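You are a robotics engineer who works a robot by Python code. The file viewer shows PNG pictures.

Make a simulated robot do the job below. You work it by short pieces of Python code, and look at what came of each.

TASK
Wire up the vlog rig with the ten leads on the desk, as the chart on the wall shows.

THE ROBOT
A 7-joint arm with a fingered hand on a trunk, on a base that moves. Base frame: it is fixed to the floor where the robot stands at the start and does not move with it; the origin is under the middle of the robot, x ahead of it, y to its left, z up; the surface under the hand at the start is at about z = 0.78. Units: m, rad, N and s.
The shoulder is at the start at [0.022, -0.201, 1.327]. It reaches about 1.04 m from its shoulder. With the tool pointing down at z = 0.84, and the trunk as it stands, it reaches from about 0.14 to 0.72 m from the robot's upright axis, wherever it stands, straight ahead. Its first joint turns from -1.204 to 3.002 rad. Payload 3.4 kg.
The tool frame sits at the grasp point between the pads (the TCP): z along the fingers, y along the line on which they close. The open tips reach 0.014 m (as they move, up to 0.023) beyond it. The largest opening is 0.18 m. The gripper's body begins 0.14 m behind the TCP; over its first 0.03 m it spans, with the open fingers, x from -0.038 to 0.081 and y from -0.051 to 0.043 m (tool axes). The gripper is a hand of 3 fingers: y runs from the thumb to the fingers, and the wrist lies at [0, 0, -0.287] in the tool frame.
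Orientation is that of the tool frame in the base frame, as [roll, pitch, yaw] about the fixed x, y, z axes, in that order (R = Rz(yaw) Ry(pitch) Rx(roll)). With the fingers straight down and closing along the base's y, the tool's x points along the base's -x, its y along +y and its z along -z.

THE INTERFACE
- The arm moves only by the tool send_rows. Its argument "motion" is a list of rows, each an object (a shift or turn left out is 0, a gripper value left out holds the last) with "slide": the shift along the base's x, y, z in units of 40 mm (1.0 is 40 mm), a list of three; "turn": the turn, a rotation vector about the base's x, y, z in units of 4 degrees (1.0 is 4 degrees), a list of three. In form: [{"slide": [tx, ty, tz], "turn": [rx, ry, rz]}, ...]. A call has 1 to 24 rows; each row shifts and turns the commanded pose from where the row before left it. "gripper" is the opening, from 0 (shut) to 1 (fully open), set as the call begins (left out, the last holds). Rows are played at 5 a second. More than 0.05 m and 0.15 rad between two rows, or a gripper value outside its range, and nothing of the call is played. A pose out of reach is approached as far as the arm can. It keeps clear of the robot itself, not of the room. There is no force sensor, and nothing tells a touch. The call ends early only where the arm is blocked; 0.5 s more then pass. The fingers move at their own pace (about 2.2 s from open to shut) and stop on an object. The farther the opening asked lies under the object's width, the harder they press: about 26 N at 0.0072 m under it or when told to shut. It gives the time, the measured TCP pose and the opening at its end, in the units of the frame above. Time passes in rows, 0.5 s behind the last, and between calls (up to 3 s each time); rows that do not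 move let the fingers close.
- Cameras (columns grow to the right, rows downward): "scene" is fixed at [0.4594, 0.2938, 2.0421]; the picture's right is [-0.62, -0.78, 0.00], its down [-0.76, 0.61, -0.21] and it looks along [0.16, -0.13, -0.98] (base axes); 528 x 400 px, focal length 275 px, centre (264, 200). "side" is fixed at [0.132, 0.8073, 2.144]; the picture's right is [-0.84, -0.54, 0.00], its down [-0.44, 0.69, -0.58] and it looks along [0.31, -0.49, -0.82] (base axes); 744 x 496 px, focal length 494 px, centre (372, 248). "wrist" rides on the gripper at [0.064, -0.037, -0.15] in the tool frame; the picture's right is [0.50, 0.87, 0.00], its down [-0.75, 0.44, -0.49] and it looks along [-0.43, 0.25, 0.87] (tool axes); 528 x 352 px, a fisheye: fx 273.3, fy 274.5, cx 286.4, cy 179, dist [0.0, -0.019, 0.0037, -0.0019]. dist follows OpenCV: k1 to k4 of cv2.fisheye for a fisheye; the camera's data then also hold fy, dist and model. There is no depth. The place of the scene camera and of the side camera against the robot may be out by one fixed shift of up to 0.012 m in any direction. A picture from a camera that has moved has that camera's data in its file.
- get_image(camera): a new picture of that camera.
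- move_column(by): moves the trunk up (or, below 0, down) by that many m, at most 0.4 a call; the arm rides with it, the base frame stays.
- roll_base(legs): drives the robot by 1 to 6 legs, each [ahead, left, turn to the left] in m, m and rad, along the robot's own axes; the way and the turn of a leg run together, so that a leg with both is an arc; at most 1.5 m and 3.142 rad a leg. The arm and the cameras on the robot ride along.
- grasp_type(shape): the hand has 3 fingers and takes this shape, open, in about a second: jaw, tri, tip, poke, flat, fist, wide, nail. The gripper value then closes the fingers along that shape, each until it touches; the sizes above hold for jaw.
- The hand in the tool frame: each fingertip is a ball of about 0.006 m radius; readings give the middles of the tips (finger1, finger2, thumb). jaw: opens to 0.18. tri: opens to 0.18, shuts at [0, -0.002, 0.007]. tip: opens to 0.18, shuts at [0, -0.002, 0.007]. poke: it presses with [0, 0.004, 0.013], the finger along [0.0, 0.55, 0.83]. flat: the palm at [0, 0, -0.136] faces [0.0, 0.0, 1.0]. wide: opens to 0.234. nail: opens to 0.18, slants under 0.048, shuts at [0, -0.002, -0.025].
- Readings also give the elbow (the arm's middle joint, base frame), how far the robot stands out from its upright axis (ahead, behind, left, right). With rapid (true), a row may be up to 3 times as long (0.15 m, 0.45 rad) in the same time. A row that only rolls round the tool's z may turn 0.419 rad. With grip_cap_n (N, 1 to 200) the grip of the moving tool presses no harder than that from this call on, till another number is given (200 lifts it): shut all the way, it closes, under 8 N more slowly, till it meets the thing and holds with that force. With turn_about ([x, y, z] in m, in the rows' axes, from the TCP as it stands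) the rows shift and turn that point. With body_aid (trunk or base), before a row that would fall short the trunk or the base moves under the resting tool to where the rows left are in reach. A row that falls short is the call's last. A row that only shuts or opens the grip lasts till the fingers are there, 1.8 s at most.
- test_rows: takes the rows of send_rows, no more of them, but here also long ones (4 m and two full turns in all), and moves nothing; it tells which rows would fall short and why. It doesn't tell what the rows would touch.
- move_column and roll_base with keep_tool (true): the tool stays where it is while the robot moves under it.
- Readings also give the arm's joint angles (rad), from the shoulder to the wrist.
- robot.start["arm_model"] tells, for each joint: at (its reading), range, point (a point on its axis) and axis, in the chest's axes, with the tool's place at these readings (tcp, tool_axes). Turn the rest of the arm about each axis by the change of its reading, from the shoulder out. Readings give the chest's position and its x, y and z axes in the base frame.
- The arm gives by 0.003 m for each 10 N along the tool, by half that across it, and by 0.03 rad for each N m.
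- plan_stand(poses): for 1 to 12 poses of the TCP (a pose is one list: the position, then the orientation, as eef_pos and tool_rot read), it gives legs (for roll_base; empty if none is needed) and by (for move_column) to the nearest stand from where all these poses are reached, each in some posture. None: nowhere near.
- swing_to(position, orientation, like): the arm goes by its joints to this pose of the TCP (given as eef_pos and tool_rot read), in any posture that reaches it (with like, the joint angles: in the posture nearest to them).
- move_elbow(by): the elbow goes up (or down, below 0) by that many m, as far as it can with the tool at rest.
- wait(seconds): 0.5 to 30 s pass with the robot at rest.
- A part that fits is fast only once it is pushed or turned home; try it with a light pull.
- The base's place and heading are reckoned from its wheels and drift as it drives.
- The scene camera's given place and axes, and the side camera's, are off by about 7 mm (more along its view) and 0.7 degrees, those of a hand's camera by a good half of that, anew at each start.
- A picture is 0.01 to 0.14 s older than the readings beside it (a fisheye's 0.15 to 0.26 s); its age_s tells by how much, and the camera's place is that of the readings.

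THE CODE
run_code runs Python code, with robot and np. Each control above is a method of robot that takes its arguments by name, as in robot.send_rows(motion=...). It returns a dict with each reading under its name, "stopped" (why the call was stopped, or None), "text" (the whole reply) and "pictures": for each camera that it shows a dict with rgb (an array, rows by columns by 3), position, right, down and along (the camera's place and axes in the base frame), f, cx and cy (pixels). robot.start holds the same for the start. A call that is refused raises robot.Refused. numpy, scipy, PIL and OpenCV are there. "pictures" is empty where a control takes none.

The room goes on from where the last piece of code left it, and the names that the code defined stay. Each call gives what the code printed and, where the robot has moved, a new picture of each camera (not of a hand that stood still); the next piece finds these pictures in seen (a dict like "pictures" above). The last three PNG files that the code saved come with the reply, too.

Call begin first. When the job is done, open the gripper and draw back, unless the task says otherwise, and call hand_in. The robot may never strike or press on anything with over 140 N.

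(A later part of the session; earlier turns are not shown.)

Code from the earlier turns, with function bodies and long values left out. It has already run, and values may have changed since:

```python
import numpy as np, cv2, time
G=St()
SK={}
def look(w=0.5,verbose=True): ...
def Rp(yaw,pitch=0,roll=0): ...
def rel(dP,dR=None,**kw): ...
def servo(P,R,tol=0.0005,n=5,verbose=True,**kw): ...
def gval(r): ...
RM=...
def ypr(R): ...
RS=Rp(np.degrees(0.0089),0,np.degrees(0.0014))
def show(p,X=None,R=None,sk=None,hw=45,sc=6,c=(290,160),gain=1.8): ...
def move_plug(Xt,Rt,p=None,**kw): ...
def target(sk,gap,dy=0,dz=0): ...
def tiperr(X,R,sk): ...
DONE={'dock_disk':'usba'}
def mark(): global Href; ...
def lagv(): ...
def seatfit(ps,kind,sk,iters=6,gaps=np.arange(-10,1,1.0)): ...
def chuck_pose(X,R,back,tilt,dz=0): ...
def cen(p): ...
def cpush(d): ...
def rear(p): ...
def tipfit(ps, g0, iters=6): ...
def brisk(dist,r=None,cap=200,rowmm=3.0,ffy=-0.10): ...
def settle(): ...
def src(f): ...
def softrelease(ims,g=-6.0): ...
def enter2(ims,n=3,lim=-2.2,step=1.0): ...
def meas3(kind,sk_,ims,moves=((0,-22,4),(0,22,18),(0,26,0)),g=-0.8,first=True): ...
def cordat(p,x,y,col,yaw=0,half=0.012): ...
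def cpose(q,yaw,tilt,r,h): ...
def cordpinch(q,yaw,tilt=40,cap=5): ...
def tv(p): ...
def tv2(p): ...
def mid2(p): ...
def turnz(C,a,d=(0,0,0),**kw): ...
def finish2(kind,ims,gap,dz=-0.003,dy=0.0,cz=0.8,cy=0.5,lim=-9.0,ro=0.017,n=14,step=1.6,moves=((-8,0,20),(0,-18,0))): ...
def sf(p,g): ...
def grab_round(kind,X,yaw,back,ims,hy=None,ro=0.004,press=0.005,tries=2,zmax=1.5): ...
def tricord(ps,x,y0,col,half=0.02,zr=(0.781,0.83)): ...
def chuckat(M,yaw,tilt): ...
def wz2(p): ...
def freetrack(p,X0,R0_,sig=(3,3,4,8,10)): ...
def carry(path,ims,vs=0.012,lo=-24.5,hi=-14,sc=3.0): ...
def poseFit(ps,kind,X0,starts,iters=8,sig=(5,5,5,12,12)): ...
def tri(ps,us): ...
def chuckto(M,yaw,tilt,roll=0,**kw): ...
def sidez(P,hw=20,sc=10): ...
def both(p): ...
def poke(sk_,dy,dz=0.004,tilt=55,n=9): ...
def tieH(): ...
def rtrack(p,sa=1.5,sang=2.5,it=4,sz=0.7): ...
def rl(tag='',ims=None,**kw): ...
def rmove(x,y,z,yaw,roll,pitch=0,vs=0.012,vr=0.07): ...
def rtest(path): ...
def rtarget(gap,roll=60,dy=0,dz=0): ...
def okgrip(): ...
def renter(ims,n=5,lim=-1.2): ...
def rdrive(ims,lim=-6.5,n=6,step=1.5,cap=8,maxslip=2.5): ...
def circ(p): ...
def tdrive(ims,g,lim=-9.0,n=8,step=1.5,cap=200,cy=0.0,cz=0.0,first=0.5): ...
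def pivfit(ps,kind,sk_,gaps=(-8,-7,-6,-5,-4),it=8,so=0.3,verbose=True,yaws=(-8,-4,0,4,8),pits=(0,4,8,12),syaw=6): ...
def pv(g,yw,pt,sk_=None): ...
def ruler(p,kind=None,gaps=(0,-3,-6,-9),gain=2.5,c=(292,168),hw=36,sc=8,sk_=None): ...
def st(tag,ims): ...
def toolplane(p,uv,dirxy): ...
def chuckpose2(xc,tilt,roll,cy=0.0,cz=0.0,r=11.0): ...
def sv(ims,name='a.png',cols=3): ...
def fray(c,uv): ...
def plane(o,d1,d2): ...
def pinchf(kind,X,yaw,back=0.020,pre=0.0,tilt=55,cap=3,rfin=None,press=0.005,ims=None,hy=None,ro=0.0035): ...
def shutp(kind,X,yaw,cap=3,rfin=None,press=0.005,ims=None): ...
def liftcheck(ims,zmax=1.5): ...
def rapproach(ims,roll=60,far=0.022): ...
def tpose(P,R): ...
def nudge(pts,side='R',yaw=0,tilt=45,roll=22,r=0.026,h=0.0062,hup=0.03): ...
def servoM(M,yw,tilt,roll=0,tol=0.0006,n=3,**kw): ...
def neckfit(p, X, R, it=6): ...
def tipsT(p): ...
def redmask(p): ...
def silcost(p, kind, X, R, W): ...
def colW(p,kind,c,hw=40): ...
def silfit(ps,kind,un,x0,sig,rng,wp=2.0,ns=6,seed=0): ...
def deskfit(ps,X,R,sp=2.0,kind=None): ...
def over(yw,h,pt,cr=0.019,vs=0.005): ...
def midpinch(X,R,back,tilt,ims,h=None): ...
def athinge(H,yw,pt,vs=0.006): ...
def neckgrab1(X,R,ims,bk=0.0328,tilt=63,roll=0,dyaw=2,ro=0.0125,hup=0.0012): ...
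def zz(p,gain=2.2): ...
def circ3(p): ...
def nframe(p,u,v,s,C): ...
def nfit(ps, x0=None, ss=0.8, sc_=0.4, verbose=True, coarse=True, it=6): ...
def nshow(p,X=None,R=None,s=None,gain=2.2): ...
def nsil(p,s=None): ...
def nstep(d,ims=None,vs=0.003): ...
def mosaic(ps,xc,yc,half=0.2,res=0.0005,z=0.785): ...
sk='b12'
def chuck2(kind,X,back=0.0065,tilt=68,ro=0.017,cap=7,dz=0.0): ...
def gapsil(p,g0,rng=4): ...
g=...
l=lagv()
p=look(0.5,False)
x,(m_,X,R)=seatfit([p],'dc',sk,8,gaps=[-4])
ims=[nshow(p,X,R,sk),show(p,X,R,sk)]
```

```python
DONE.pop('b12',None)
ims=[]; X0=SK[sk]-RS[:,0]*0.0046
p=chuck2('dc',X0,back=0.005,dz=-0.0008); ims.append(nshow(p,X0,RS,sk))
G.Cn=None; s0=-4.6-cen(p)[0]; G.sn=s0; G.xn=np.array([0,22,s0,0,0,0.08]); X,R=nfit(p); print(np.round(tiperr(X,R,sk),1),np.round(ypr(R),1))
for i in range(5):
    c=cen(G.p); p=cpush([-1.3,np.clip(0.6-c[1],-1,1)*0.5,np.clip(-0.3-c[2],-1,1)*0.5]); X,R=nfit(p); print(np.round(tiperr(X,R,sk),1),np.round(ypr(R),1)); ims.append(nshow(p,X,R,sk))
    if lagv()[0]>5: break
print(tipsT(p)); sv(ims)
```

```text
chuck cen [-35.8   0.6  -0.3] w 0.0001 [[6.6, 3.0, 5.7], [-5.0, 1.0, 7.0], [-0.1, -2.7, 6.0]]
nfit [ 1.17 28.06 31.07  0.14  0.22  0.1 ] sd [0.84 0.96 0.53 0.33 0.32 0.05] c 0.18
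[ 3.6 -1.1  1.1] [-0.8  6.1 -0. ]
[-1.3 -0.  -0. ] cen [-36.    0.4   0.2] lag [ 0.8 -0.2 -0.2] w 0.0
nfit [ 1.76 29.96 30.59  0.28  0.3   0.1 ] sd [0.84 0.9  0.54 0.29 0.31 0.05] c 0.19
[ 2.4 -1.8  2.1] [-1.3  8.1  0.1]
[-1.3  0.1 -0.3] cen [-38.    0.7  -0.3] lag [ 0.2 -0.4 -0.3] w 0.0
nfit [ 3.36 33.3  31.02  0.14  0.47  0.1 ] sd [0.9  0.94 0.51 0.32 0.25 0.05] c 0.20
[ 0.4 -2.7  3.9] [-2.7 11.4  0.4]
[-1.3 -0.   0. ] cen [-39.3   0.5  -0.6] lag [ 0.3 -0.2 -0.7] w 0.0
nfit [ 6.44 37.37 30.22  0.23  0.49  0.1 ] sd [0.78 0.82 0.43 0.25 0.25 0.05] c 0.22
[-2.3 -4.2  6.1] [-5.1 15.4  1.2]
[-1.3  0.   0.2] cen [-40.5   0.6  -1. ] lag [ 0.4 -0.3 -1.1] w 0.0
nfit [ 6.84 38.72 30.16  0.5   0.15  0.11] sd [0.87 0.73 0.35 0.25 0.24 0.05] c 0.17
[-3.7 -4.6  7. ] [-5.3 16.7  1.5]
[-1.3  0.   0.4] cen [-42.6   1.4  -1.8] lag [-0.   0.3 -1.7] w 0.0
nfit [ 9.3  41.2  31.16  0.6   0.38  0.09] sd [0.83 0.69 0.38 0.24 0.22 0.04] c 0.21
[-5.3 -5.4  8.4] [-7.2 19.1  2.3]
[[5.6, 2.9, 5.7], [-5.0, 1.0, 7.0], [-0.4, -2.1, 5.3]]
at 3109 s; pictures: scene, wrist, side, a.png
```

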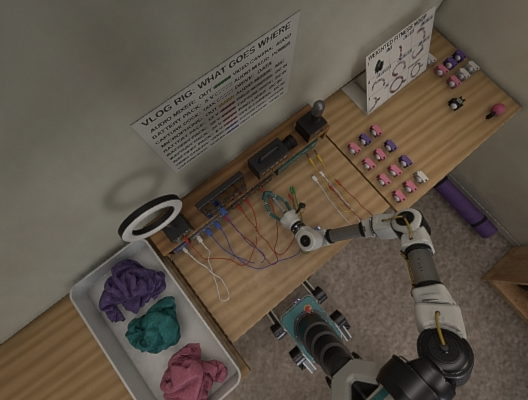

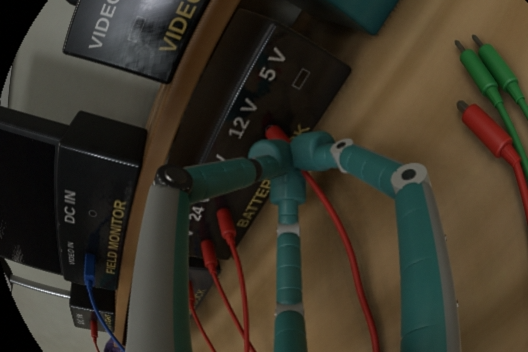

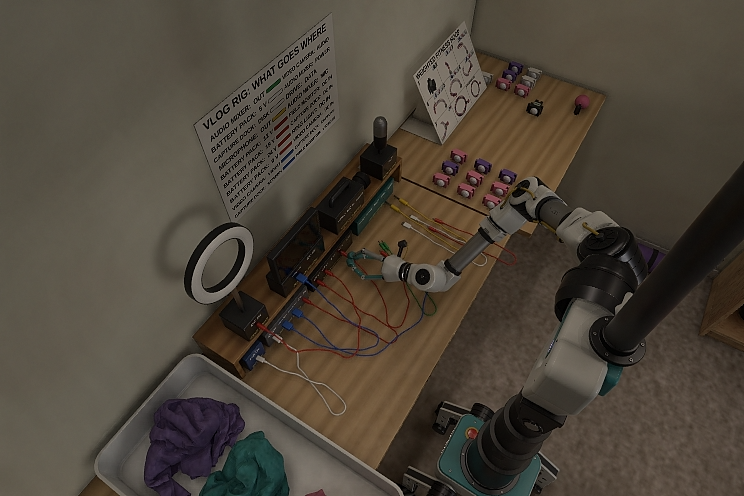

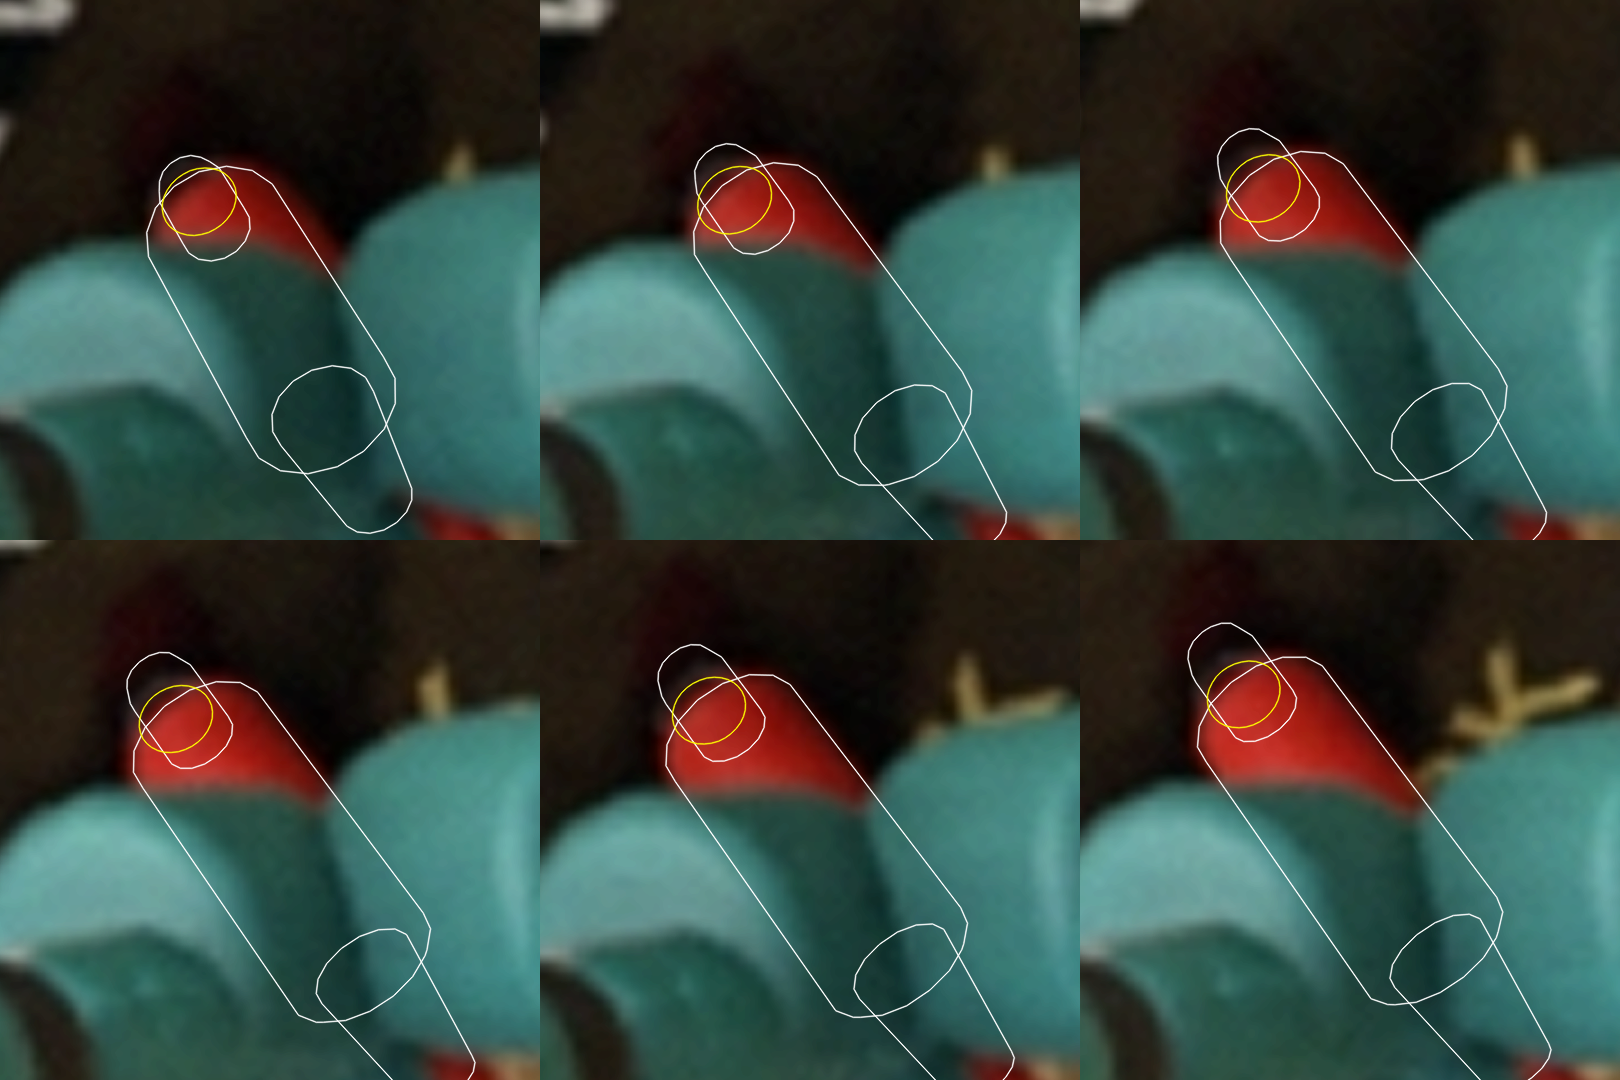

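```python
rel([0,0,0.001],gripper=gval(0.017),hold=5); rel(RS@np.array([3,0,1])*1e-3,grip_cap_n=200,hold=1); p=look(0.5,False)
x,(m_,X,R)=seatfit([p],'dc',sk,8,gaps=[-4]); ims=[nshow(p,X,R,sk),show(p,X,R,sk)]; sv(ims)
print(np.round(RS.T@(X-R[:,0]*0.032-SK[sk])*1e3,1))
```

```text
b12 body front (gap,y,z) [-4.84 -0.02 -0.13] ypr [0.6 3.1 0. ] dl 0.22 cost 0.2
[-36.8  -0.4  -1.8]
at 3111 s; pictures: scene, wrist, side, a.png
```

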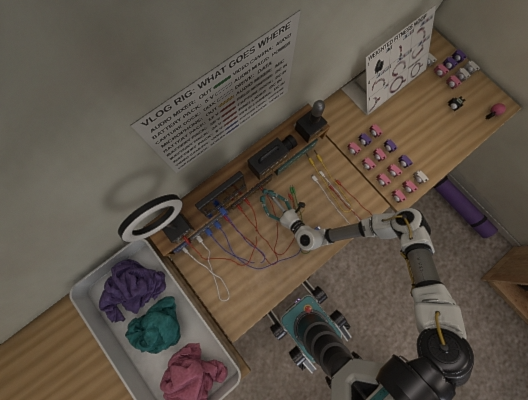

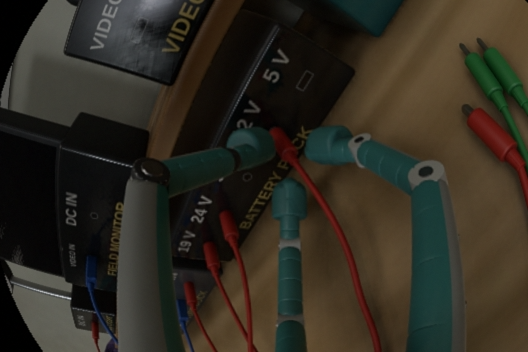

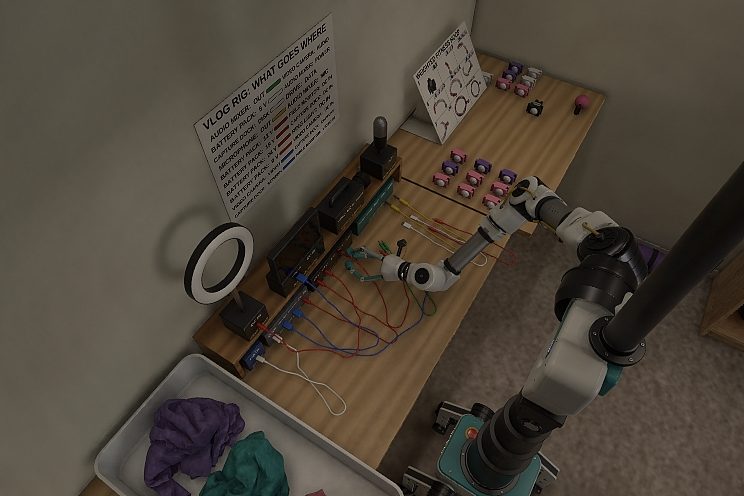

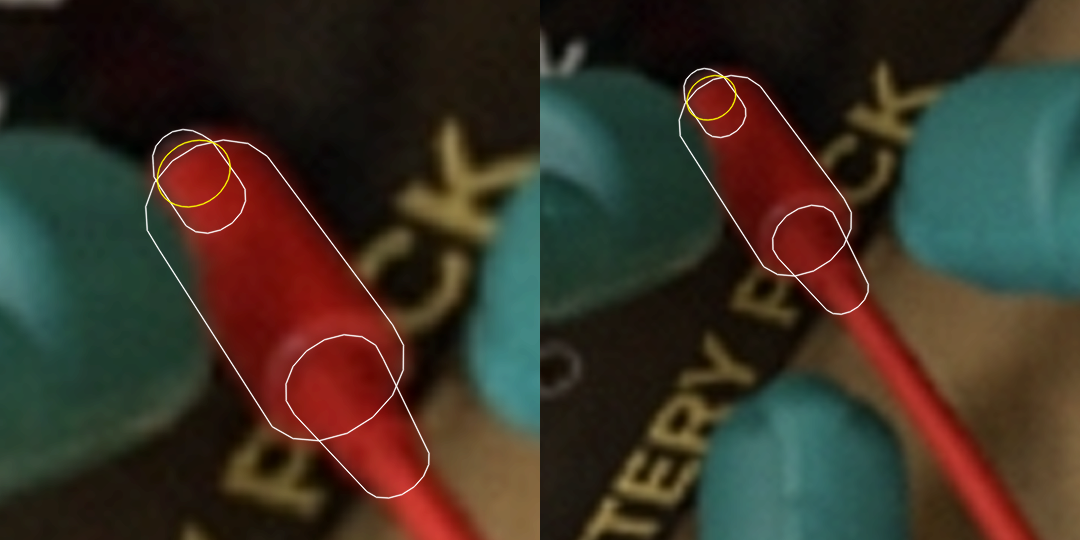

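```python
ims=[]; X0=SK[sk]-RS[:,0]*0.0046
p=chuck2('dc',X0,back=0.007,dz=-0.0033,tilt=69); ims.append(nshow(p,X0,RS,sk))
c=cen(G.p); p=cpush([0,(0.5-c[1])*0.8,(-1.0-c[2])*0.8]); ims.append(nshow(p,X0,RS,sk)); print(tipsT(p)); sv(ims)
```

```text
chuck cen [-38.2   1.3  -2.8] w 0.0012 [[6.4, 4.5, 8.0], [-6.2, 3.8, 6.9], [-0.5, -5.9, 6.9]]
[ 0.  -0.7  1.4] cen [-38.1   0.9  -2.1] lag [ 0.1  0.3 -0.8] w 0.0011
[[6.4, 4.5, 8.0], [-6.2, 3.8, 6.9], [-0.5, -5.9, 6.9]]
at 3120 s; pictures: scene, wrist, side, a.png
```

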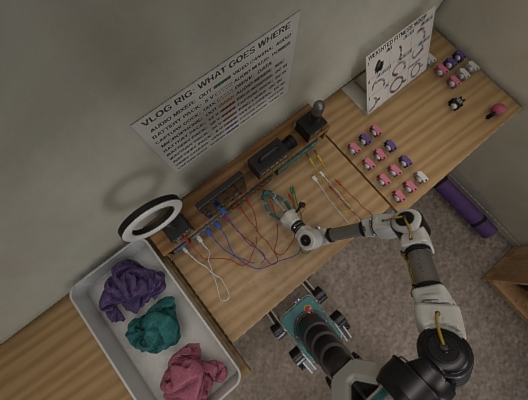

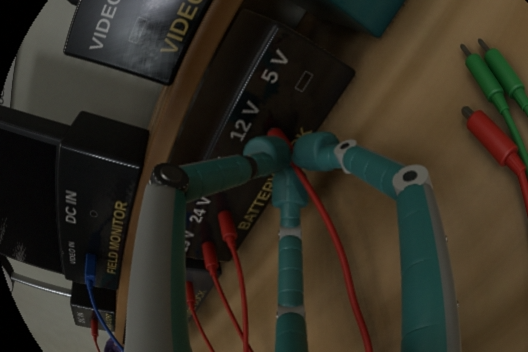

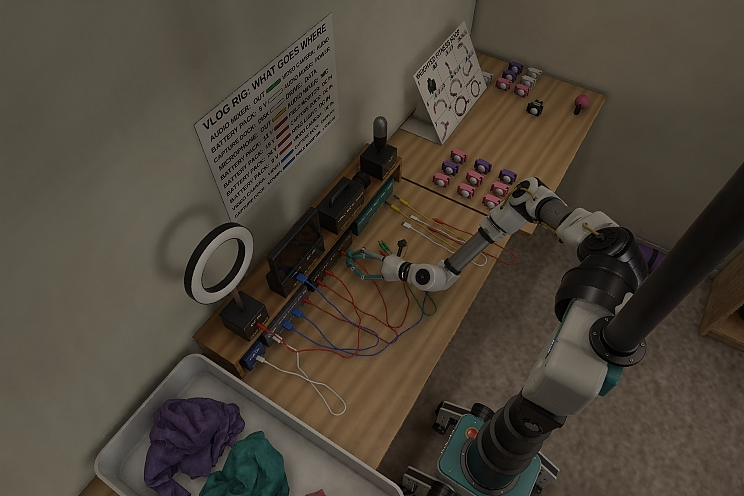

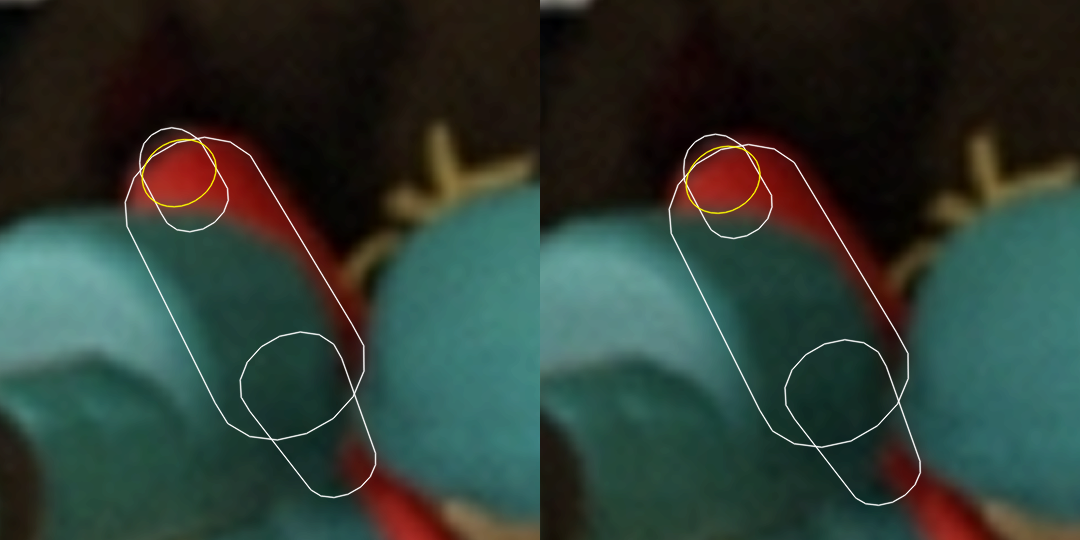

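```python
ims=[]; G.Cn=None; s0=-4.3-cen(p)[0]; G.sn=s0; G.xn=np.array([0,22,s0,0,0,0.08]); X,R=nfit(p); print(np.round(tiperr(X,R,sk),1),np.round(ypr(R),1))
for i in range(5):
    c=cen(G.p); p=cpush([-1.3,np.clip(0.6-c[1],-1,1)*0.5,np.clip(-1.2-c[2],-1,1)*0.5]); X,R=nfit(p); print(np.round(tiperr(X,R,sk),1),np.round(ypr(R),1)); ims.append(nshow(p,X,R,sk))
    if lagv()[0]>4.5 or G.xn[1]>32: break
print(tipsT(p)); sv(ims)
```

```text
nfit [ 0.16 25.34 33.74  0.53  0.12  0.1 ] sd [0.64 0.91 0.59 0.25 0.33 0.05] c 0.17
[ 4.8 -0.5  0.7] [ 0.6  4.3 -0.2]
[-1.3 -0.2  0.5] cen [-38.6  -0.6  -1. ] lag [ 0.7 -0.6 -0.3] w 0.0012
nfit [-0.13 24.96 33.44  0.21  0.    0.1 ] sd [0.79 0.96 0.6  0.28 0.32 0.05] c 0.17
[ 3.9 -1.   1.4] [ 0.8  3.9 -0.2]
[-1.3  0.5 -0.1] cen [-38.7  -0.2  -0.7] lag [ 1.9 -0.6  0.1] w 0.0012
nfit [ 0.02 24.78 33.72  0.43  0.24  0.1 ] sd [0.68 0.86 0.61 0.26 0.33 0.05] c 0.19
[ 4.  -0.9  1.4] [ 0.7  3.7 -0.2]
[-1.3  0.4 -0.3] cen [-39.3  -0.1  -0.2] lag [ 2.9 -1.   0.5] w 0.0003
nfit [ 0.88 25.3  33.77  0.25  0.29  0.09] sd [0.85 0.91 0.63 0.3  0.32 0.05] c 0.20
[ 3.7 -1.3  1.8] [-0.1  4.3 -0.1]
[-1.3  0.3 -0.5] cen [-40.6   0.5  -0.2] lag [ 2.9 -0.7  1.2] w 0.0
nfit [ 1.68 25.85 33.59  0.58  0.18  0.1 ] sd [0.72 0.91 0.56 0.24 0.31 0.05] c 0.21
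[ 2.2 -1.7  2.7] [-0.9  4.9 -0.1]
[-1.3  0.  -0.5] cen [-41.6   0.9  -0.5] lag [ 3.2 -1.   1.2] w 0.0
nfit [ 2.52 27.33 33.59  0.32  0.2   0.1 ] sd [0.73 0.86 0.52 0.26 0.29 0.05] c 0.23
[ 1.1 -2.2  3.4] [-1.7  6.5  0.1]
[[5.7, 3.3, 6.9], [-6.3, 3.4, 6.9], [-0.2, -5.5, 7.2]]
at 3125 s; pictures: scene, wrist, side, a.png
```

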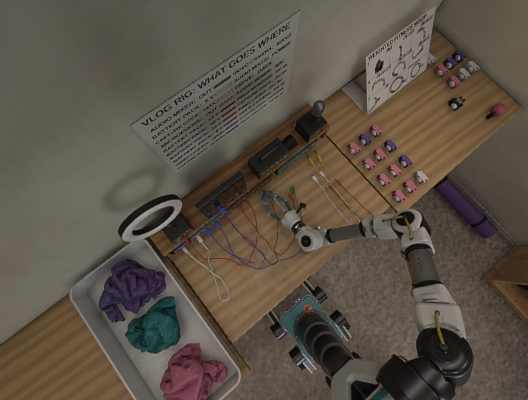

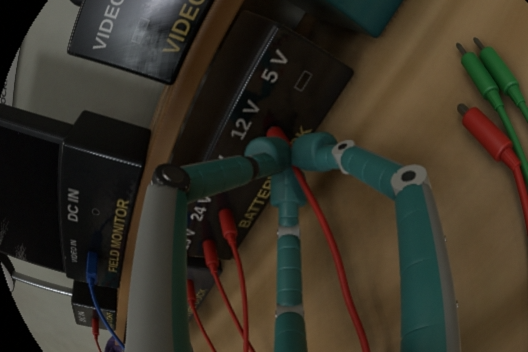

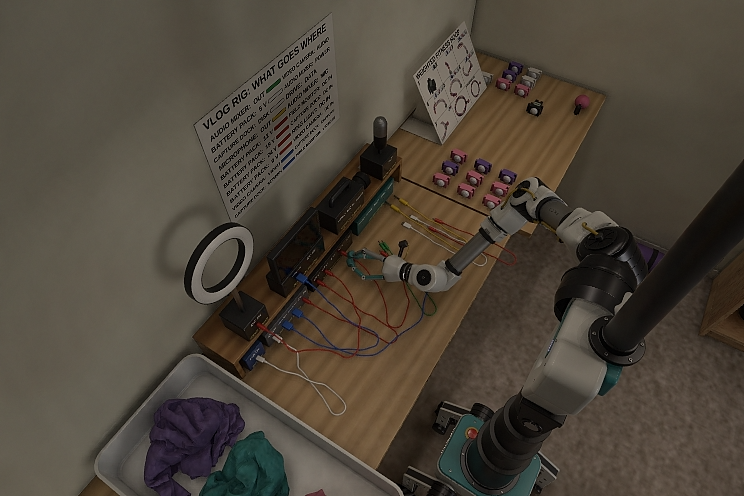

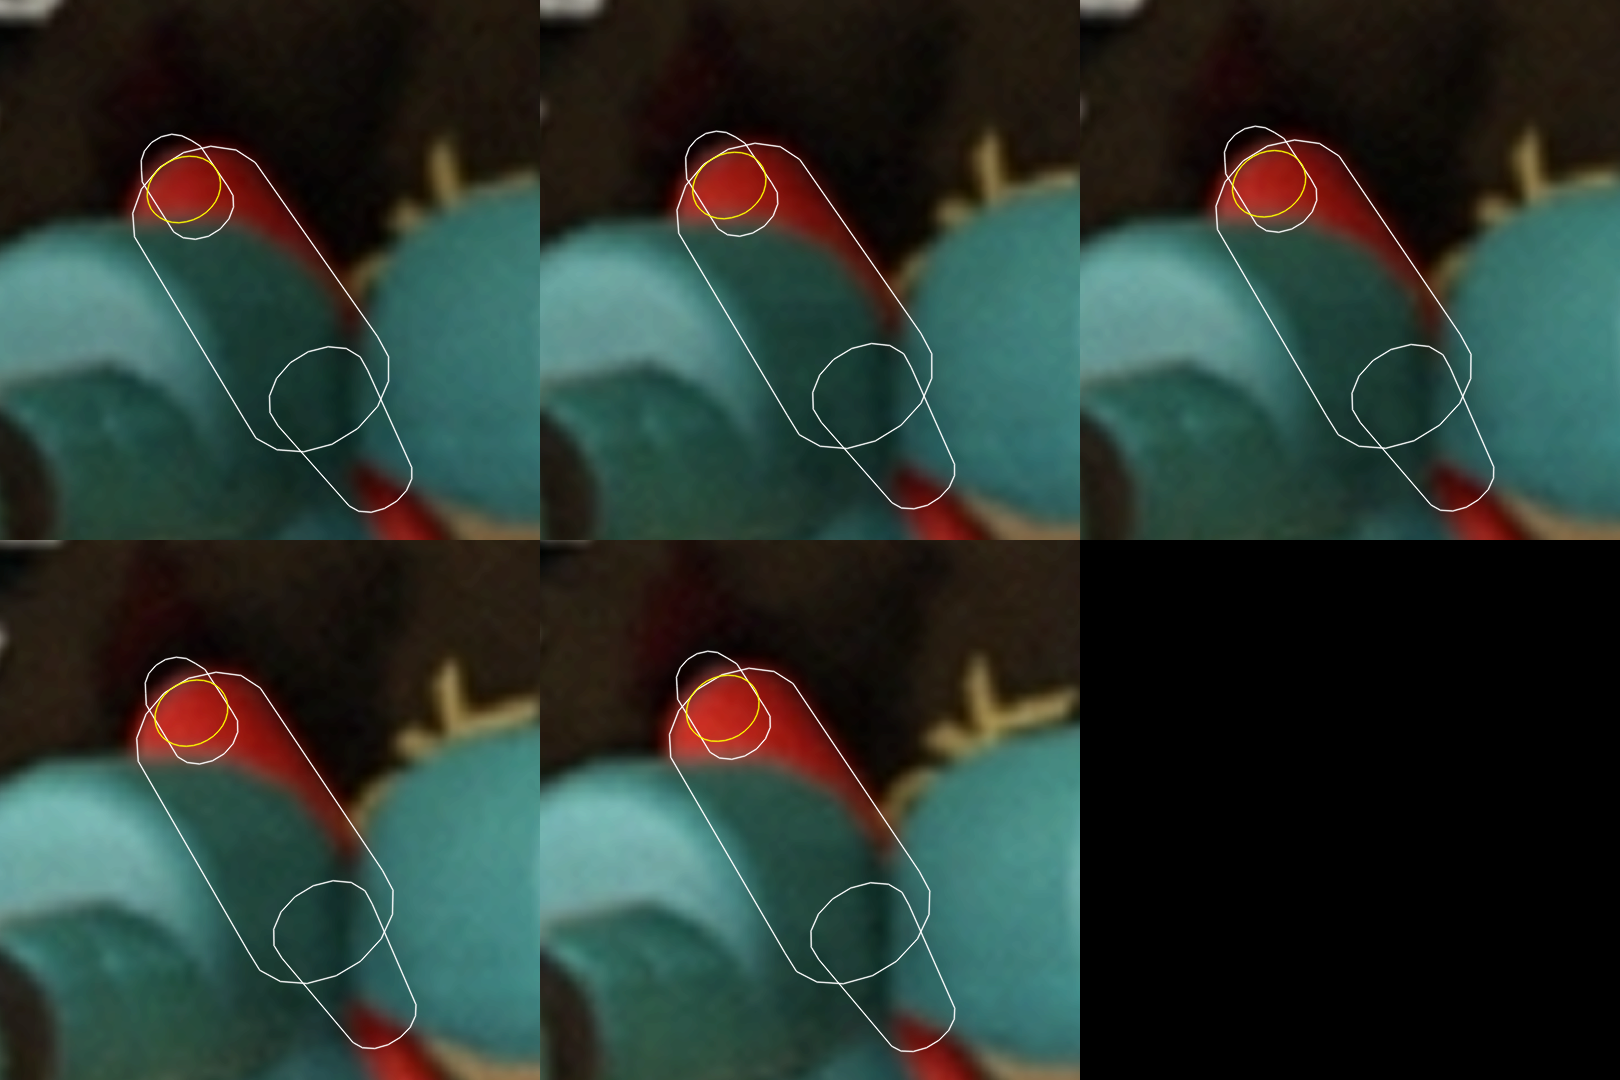

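```python
l=lagv(); cpush([l[0],l[1]*0.8,l[2]*0.8-0.7])
rel([0,0,0],grip_cap_n=3,hold=1); rel([0,0,0],gripper=gval(0.017),hold=5); rel(RS@np.array([3,0,0])*1e-3,grip_cap_n=200,hold=1); p=look(0.5,False)
x,(m_,X,R)=seatfit([p],'dc',sk,8,gaps=[-4]); g0=x[0]+0.4; print(np.round(RS.T@(X-R[:,0]*0.032-SK[sk])*1e3,1))
ims=[nshow(p,X,R,sk)]; X0=SK[sk]+RS[:,0]*g0*1e-3
p=chuck2('dc',X0,back=0.0062,dz=-0.003,tilt=69); ims.append(nshow(p,X0,RS,sk))
c=cen(G.p); p=cpush([0,(0.5-c[1])*0.8,(-1.3-c[2])*0.8]); rel([0,0,0],grip_cap_n=11,hold=3); p=look(0.5,False); ims.append(nshow(p,X0,RS,sk)); print(tipsT(p),G.r['width'],np.round(cen(p),1)); sv(ims)
```

```text
[ 3.2 -0.8  0.3] cen [-40.6   1.1  -2.6] lag [ 1.   0.  -0.4] w 0.0
b12 body front (gap,y,z) [-5.09 -0.05 -0.18] ypr [ 1.3  2.4 -0. ] dl 0.26 cost 0.26
[-37.   -0.8  -1.6]
chuck cen [-35.8   0.1  -1.4] w 0.0075 [[7.1, 2.0, 6.9], [-5.9, 2.7, 7.5], [-0.3, -8.3, 6.9]]
[0.  0.3 0.1] cen [-36.    0.3  -1.5] lag [-0.2 -0.2 -0.2] w 0.0075
[[5.7, 2.9, 7.0], [-5.4, 2.4, 6.9], [-0.3, -8.3, 6.9]] 0.0073 [-36.4   0.9  -1.8]
at 3141 s; pictures: scene, wrist, side, a.png
```

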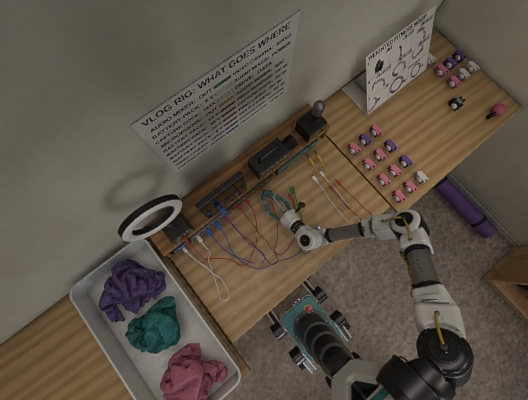

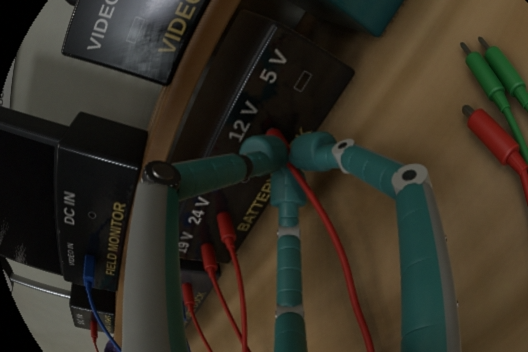

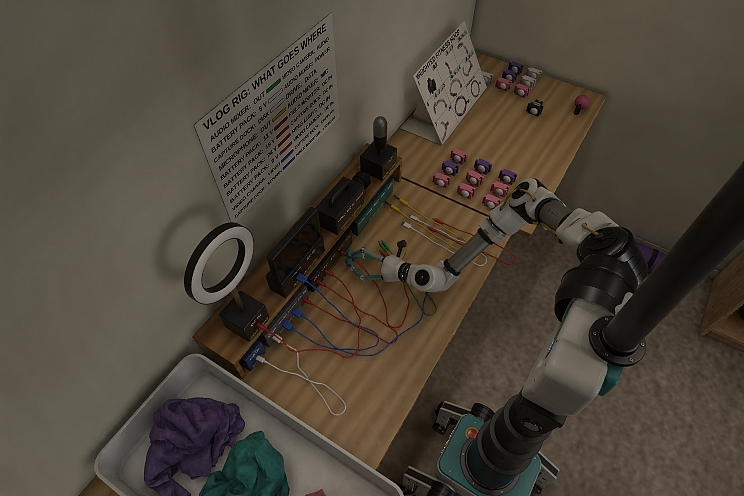

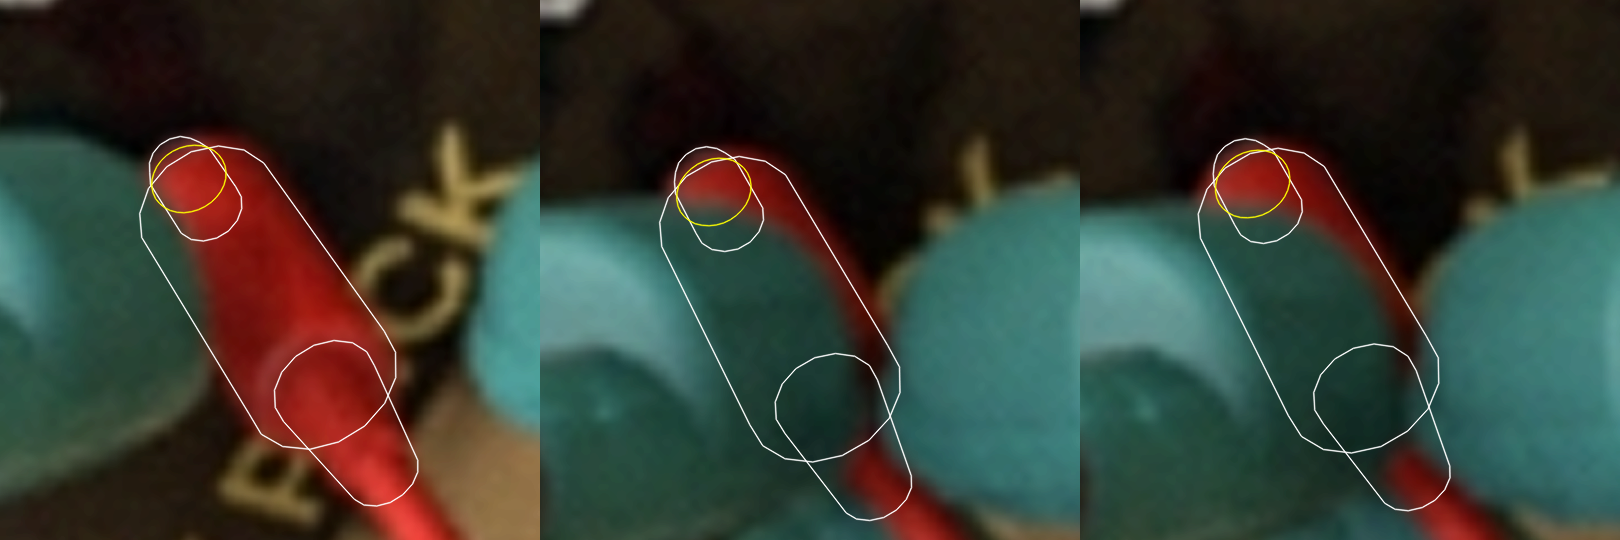

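```python
ims=[]; G.Cn=None; s0=-4.3-cen(p)[0]; G.sn=s0; G.xn=np.array([0,22,s0,0,0,0.08]); X,R=nfit(p); print(np.round(tiperr(X,R,sk),1),np.round(ypr(R),1)); v0=G.xn[1]
for i in range(6):
    c=cen(G.p); p=cpush([-1.3,np.clip(0.6-c[1],-1,1)*0.5,np.clip(-1.3-c[2],-1,1)*0.5]); X,R=nfit(p); print(np.round(tiperr(X,R,sk),1),np.round(ypr(R),1)); ims.append(nshow(p,X,R,sk))
    if lagv()[0]>5.5 or G.xn[1]>v0+4 or cen(p)[0]<-39.5: break
print(tipsT(p)); sv(ims)
```

```text
nfit [-0.43 24.19 31.8   0.41  0.19  0.1 ] sd [0.61 0.76 0.59 0.22 0.32 0.05] c 0.14
[ 4.8 -0.2  0.8] [ 0.8  3.4 -0.2]
[-1.3 -0.1  0.3] cen [-37.    1.4  -1.6] lag [ 0.6  0.5 -0.5] w 0.0072
nfit [ 0.65 23.87 32.09  0.1   0.08  0.09] sd [0.63 0.84 0.61 0.22 0.33 0.05] c 0.17
[ 4.8 -0.4  0.8] [-0.2  3.  -0.1]
[-1.3 -0.4  0.2] cen [-37.3   1.1  -1.2] lag [ 1.5  0.6 -0.2] w 0.0072
nfit [ 0.51 23.89 31.95  0.    0.15  0.11] sd [0.69 0.75 0.57 0.28 0.31 0.05] c 0.17
[ 4.3 -0.5  1.1] [-0.   2.9 -0.1]
[-1.3 -0.3 -0.1] cen [-38.4  -0.5  -1.5] lag [ 1.8 -0.7 -0.4] w 0.0072
nfit [-1.09 24.84 31.71 -0.23  0.06  0.08] sd [0.71 0.72 0.62 0.28 0.32 0.05] c 0.16
[ 3.  -0.9  1.6] [ 1.4  3.9 -0.2]
[-1.3  0.5  0.1] cen [-42.4  -1.   -1.2] lag [ 0.1 -1.5 -0.1] w 0.0073
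nfit [ 0.56 25.44 31.45 -0.87  0.36 -0.02] sd [0.48 0.65 0.55 0.2  0.27 0.05] c 0.29
[-0.4 -1.5  2.1] [-0.   4.5 -0.1]
[[5.7, 2.9, 7.0], [-6.4, 2.4, 6.1], [0.4, -6.9, 4.2]]
at 3146 s; pictures: scene, wrist, side, a.png
```

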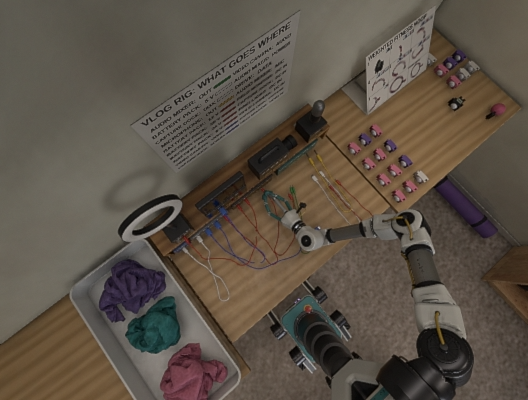

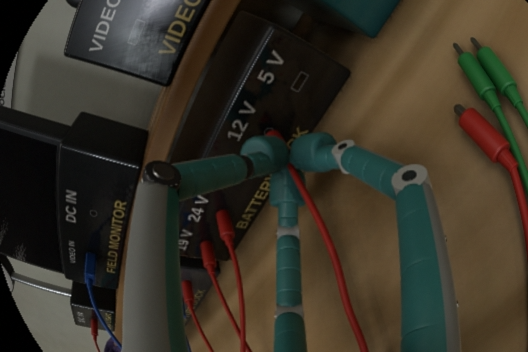

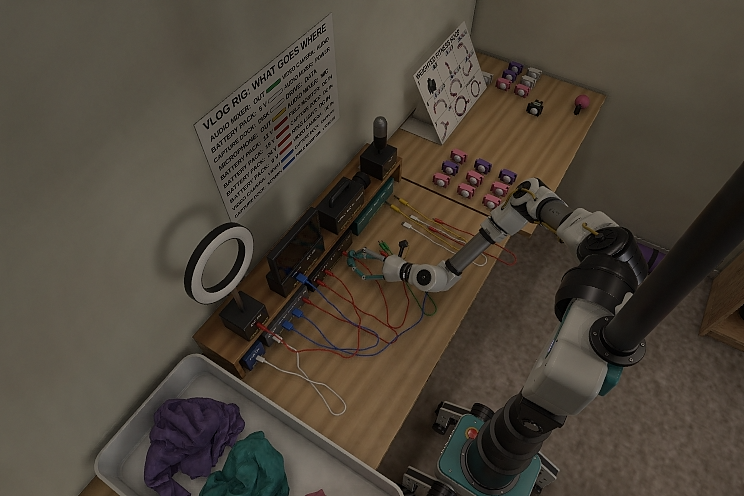

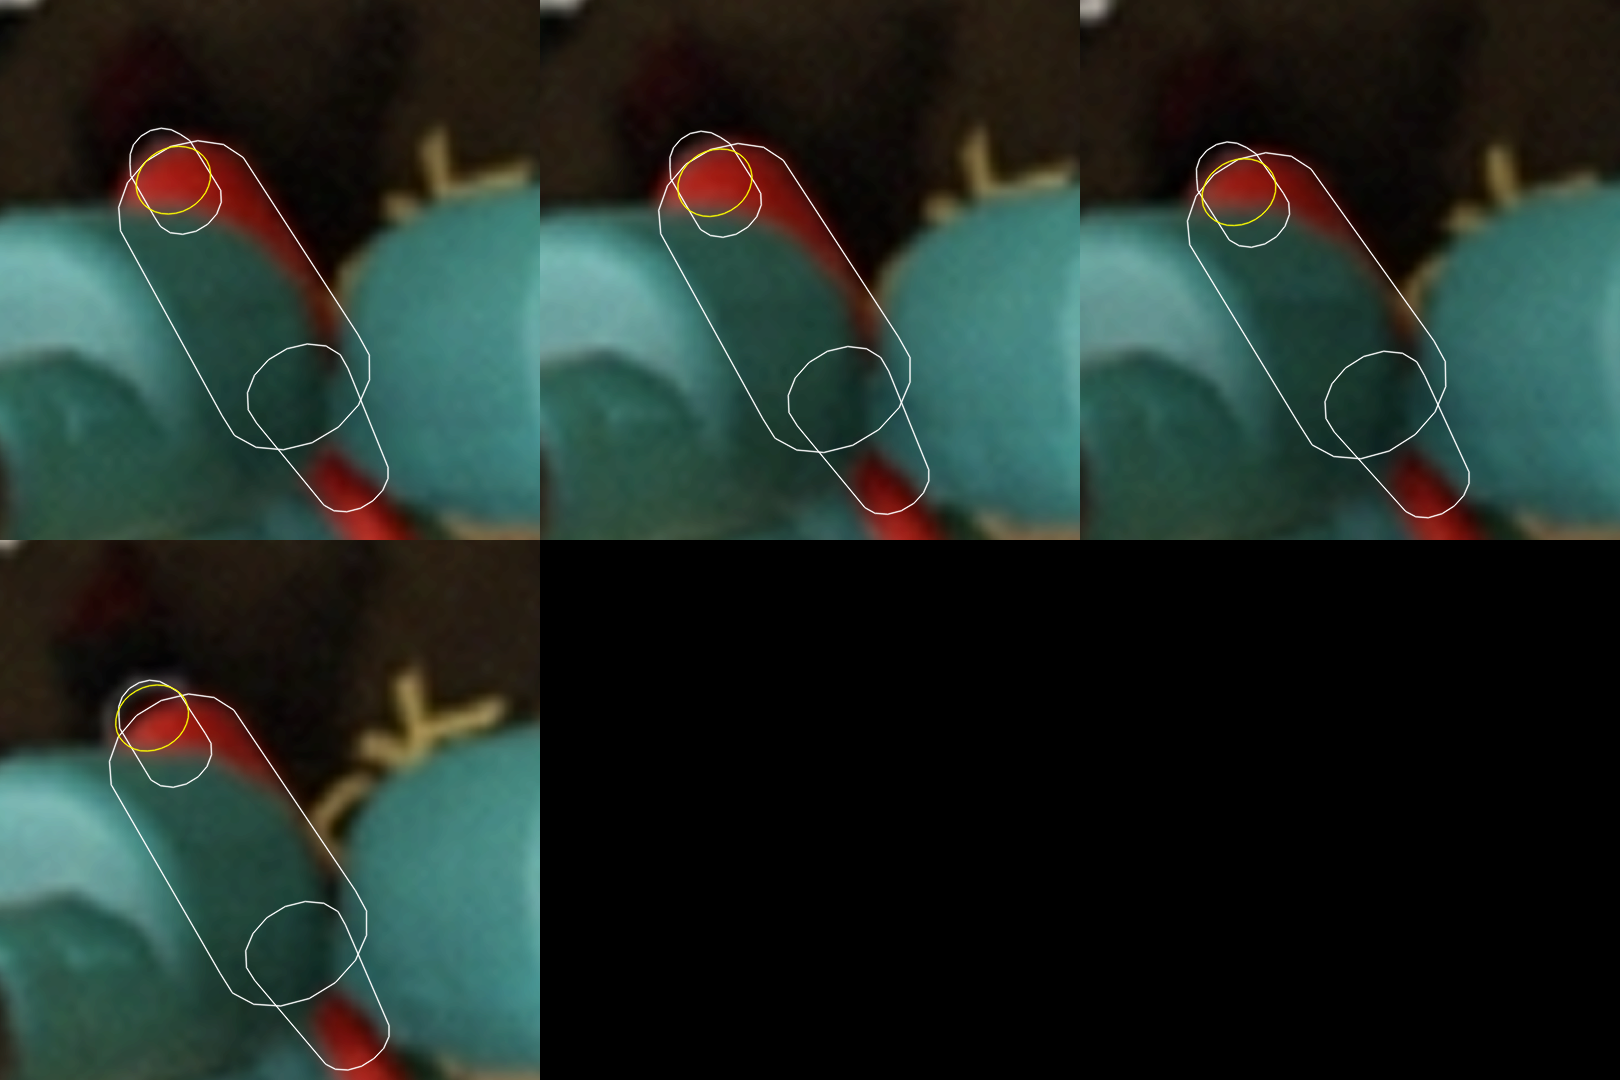

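```python
for s in (30,32,34,36,38):
    G.sn=s; G.xn=np.array([0,24-(s-32)*0.7,s,0,0,0.08]); X,R=nfit(p,ss=0.05,sc_=0.6,verbose=False); print(s,np.round(G.xn,1),np.round(tiperr(X,R,sk),1),np.round(ypr(R),1),round(G.cost,3))
print(G.Cn,circ3(p))
```

```text
30 [ 2.  27.4 30.  -1.   0.5  0. ] [-2.  -2.3  3.2] [-1.3  6.4  0.1] 0.257
32 [ 0.8 25.4 32.  -1.2  0.6 -0. ] [ 0.  -1.4  1.9] [-0.2  4.5 -0.1] 0.286
34 [ 0.  22.5 34.  -1.5  0.4 -0. ] [ 2.2 -0.5 -0. ] [ 0.5  1.5 -0.1] 0.317
36 [-3.1 19.4 36.  -0.9  0.1  0.1] [ 4.3  1.1 -2.1] [ 3.4 -1.5 -0. ] 0.323
38 [-4.5 17.7 38.  -0.6 -0.   0. ] [ 6.2  2.  -3.4] [ 4.7 -3.2  0.1] 0.336
[ 0.0009 -0.0014  0.0069] (array([-0.0002, -0.0003,  0.0058]), np.float64(0.006800847047271591))
at 3146 s; pictures: none, as the robot has not moved
```

```python
G.sn=33.8; G.xn=np.array([0,22.5,33.8,-1.0,0.4,0.05]); G.Cn=G.Cn+np.array([-0.001,0.0004,0]); G.xn[3:5]=0
ims=[]; rel(RS@np.array([-6,0.5,0])*1e-3,vs=0.004); rel([0,0,0],grip_cap_n=8,hold=1); p=look(0.5,False); X,R=nfit(p,ss=0.3); print(np.round(ypr(R),1),tipsT(p),G.r['width']); ims.append(nshow(p,X,R,sk))
rel([-0.028,0,0.008],vs=0.01); p=look(0.5,False); X,R=nfit(p,ss=0.3); print(np.round(ypr(R),1),tipsT(p),G.r['width']); ims.append(nshow(p,X,R))
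rel([0,0.04,0.045],vs=0.012); p=look(0.5,False); X,R=nfit(p,ss=0.3); print(np.round(X,3),np.round(ypr(R),1),tipsT(p),G.r['width']); ims.append(nshow(p,X,R))
sv(ims)
```

```text
nfit [ 0.8  17.36 33.75  0.08  0.25  0.06] sd [0.66 0.65 0.29 0.31 0.29 0.05] c 0.33
[-0.3 -3.6 -0.2] [[5.4, 4.4, 7.1], [-6.0, 2.1, 7.5], [0.5, -6.9, 5.5]] 0.006
nfit [ 1.26 16.13 33.8  -0.05 -0.2   0.09] sd [0.57 0.64 0.29 0.26 0.27 0.05] c 0.44
[-0.8 -4.8 -0.2] [[5.4, 4.4, 7.1], [-6.0, 2.1, 7.5], [0.5, -6.9, 5.5]] 0.006
nfit [ 0.48 16.51 33.77 -0.02  0.08  0.07] sd [0.42 0.49 0.27 0.24 0.28 0.05] c 0.49
[0.67  0.125 0.865] [ 0.  -4.5 -0.2] [[5.4, 4.4, 7.1], [-6.0, 2.1, 7.5], [0.5, -6.9, 5.5]] 0.006
at 3153 s; pictures: scene, wrist, side, a.png
```

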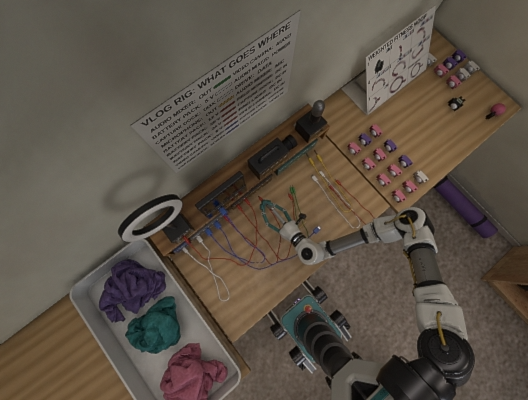

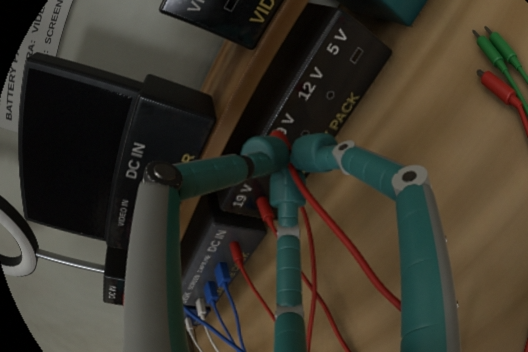

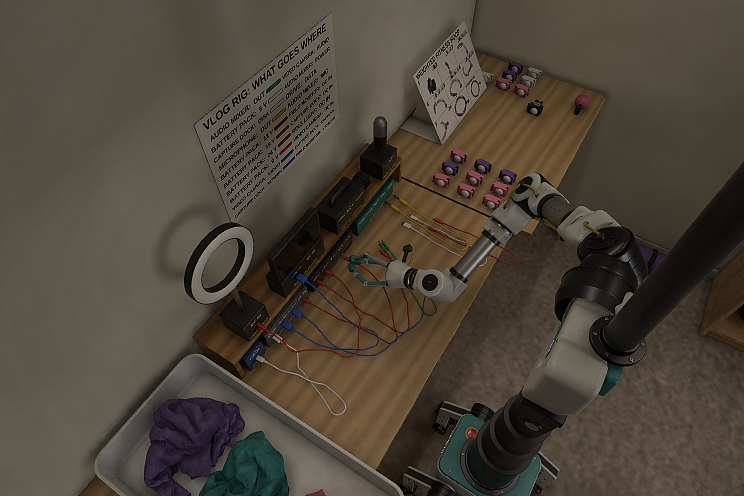

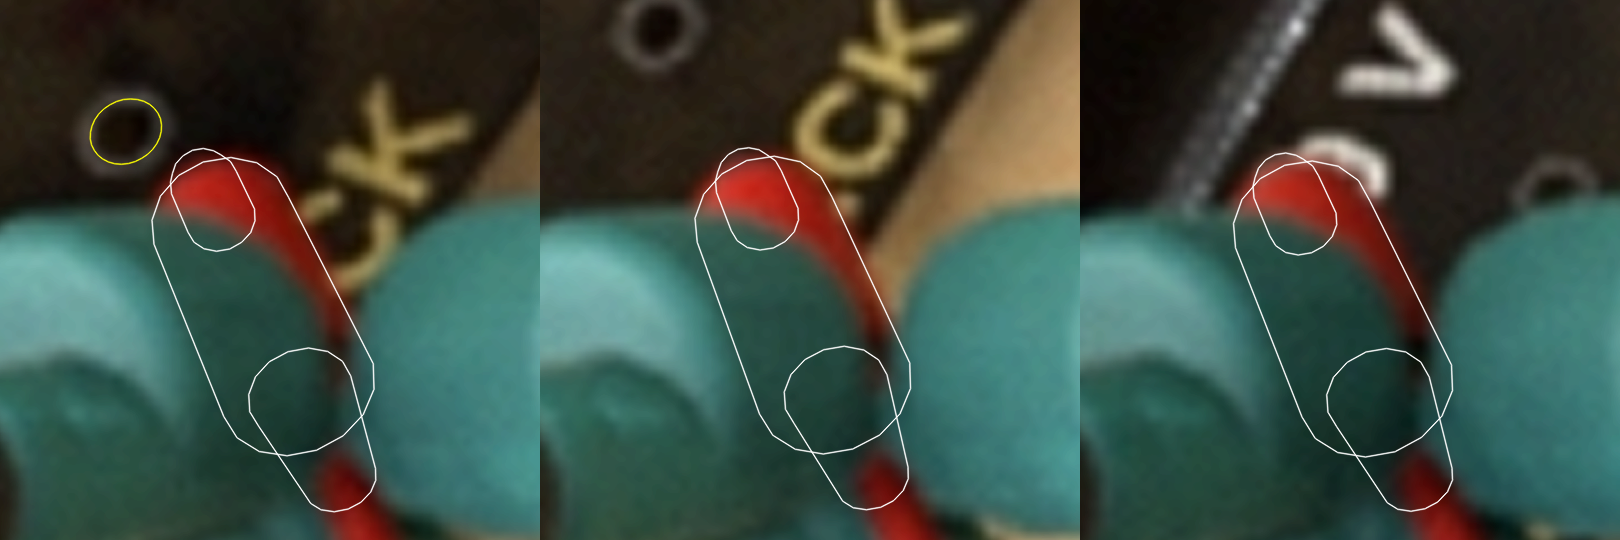

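```python
sk='mon_dc'; ims=[]
rel([-0.005,0.04,0.06],vs=0.012); p=look(0.5,False); X,R=nfit(p,ss=0.3); print(np.round(X,3),np.round(ypr(R),1))
def nappr(ims,first=20):
    Xt,Rt=target(sk,first*1e-3); move_plug(Xt,Rp(0.5,-0.3),vs=0.012,vr=0.04)
    p=look(0.5,False); X,R=nfit(p,ss=0.3); e=tiperr(X,R,sk); print(np.round(ypr(R),1),np.round(e,1),np.round(cen(p),1),tipsT(p),G.r['width']); ims.append(nshow(p,X,R,sk))
    if np.abs(ypr(RS.T@R)[:2]).max()>1.8:
        Xt,Rt=target(sk,12e-3); move_plug(Xt,Rp(0.5,-0.3),vs=0.008,vr=0.04); p=look(0.5,False); X,R=nfit(p,ss=0.3); e=tiperr(X,R,sk); print(np.round(ypr(R),1),np.round(e,1))
    mark(); p,X,R,e=nstep([-7.5-e[0],-e[1],-e[2]],ims,vs=0.005)
    p,X,R,e=nstep([2,-e[1]*0.8,-e[2]*0.8],ims); mark(); return p,X,R,e
p,X,R,e=nappr(ims); sv(ims)
```

```text
nfit [ 0.14 16.98 33.85  0.18  0.14  0.09] sd [0.54 0.63 0.28 0.27 0.31 0.05] c 0.25
[0.666 0.164 0.925] [ 0.4 -4.  -0.1]
nfit [ 0.93 16.83 33.74 -0.03  0.11  0.09] sd [0.58 0.67 0.28 0.27 0.31 0.05] c 0.42
[-0.5 -0.4  0.2] [-20.4  -0.1   1.9] [-64.    0.6   1.6] [[5.4, 4.4, 7.1], [-6.0, 2.1, 7.5], [0.5, -6.9, 5.5]] 0.006
[12.9  0.1 -1.9] | uv [ 1.5 16.5 33.7] [ 1.5 16.7] tip [-7.  -0.1 -1.1] [-6.9 -0.4 -0.9] cen [-50.6   0.7  -1.3] lag [ 0.5  0.  -0.9] w 0.006 ang [-1.  -0.8]
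[2.  0.2 0.8] | uv [ 0.6 16.5 33.8] [ 1.6 16.3] tip [-4.6 -0.2 -0.3] [-4.6 -0.6 -0.3] cen [-48.3   0.6  -0.3] lag [ 0.8 -0.3 -0.8] w 0.006 ang [-0.1 -0.7]
at 3160 s; pictures: scene, wrist, side, a.png
```

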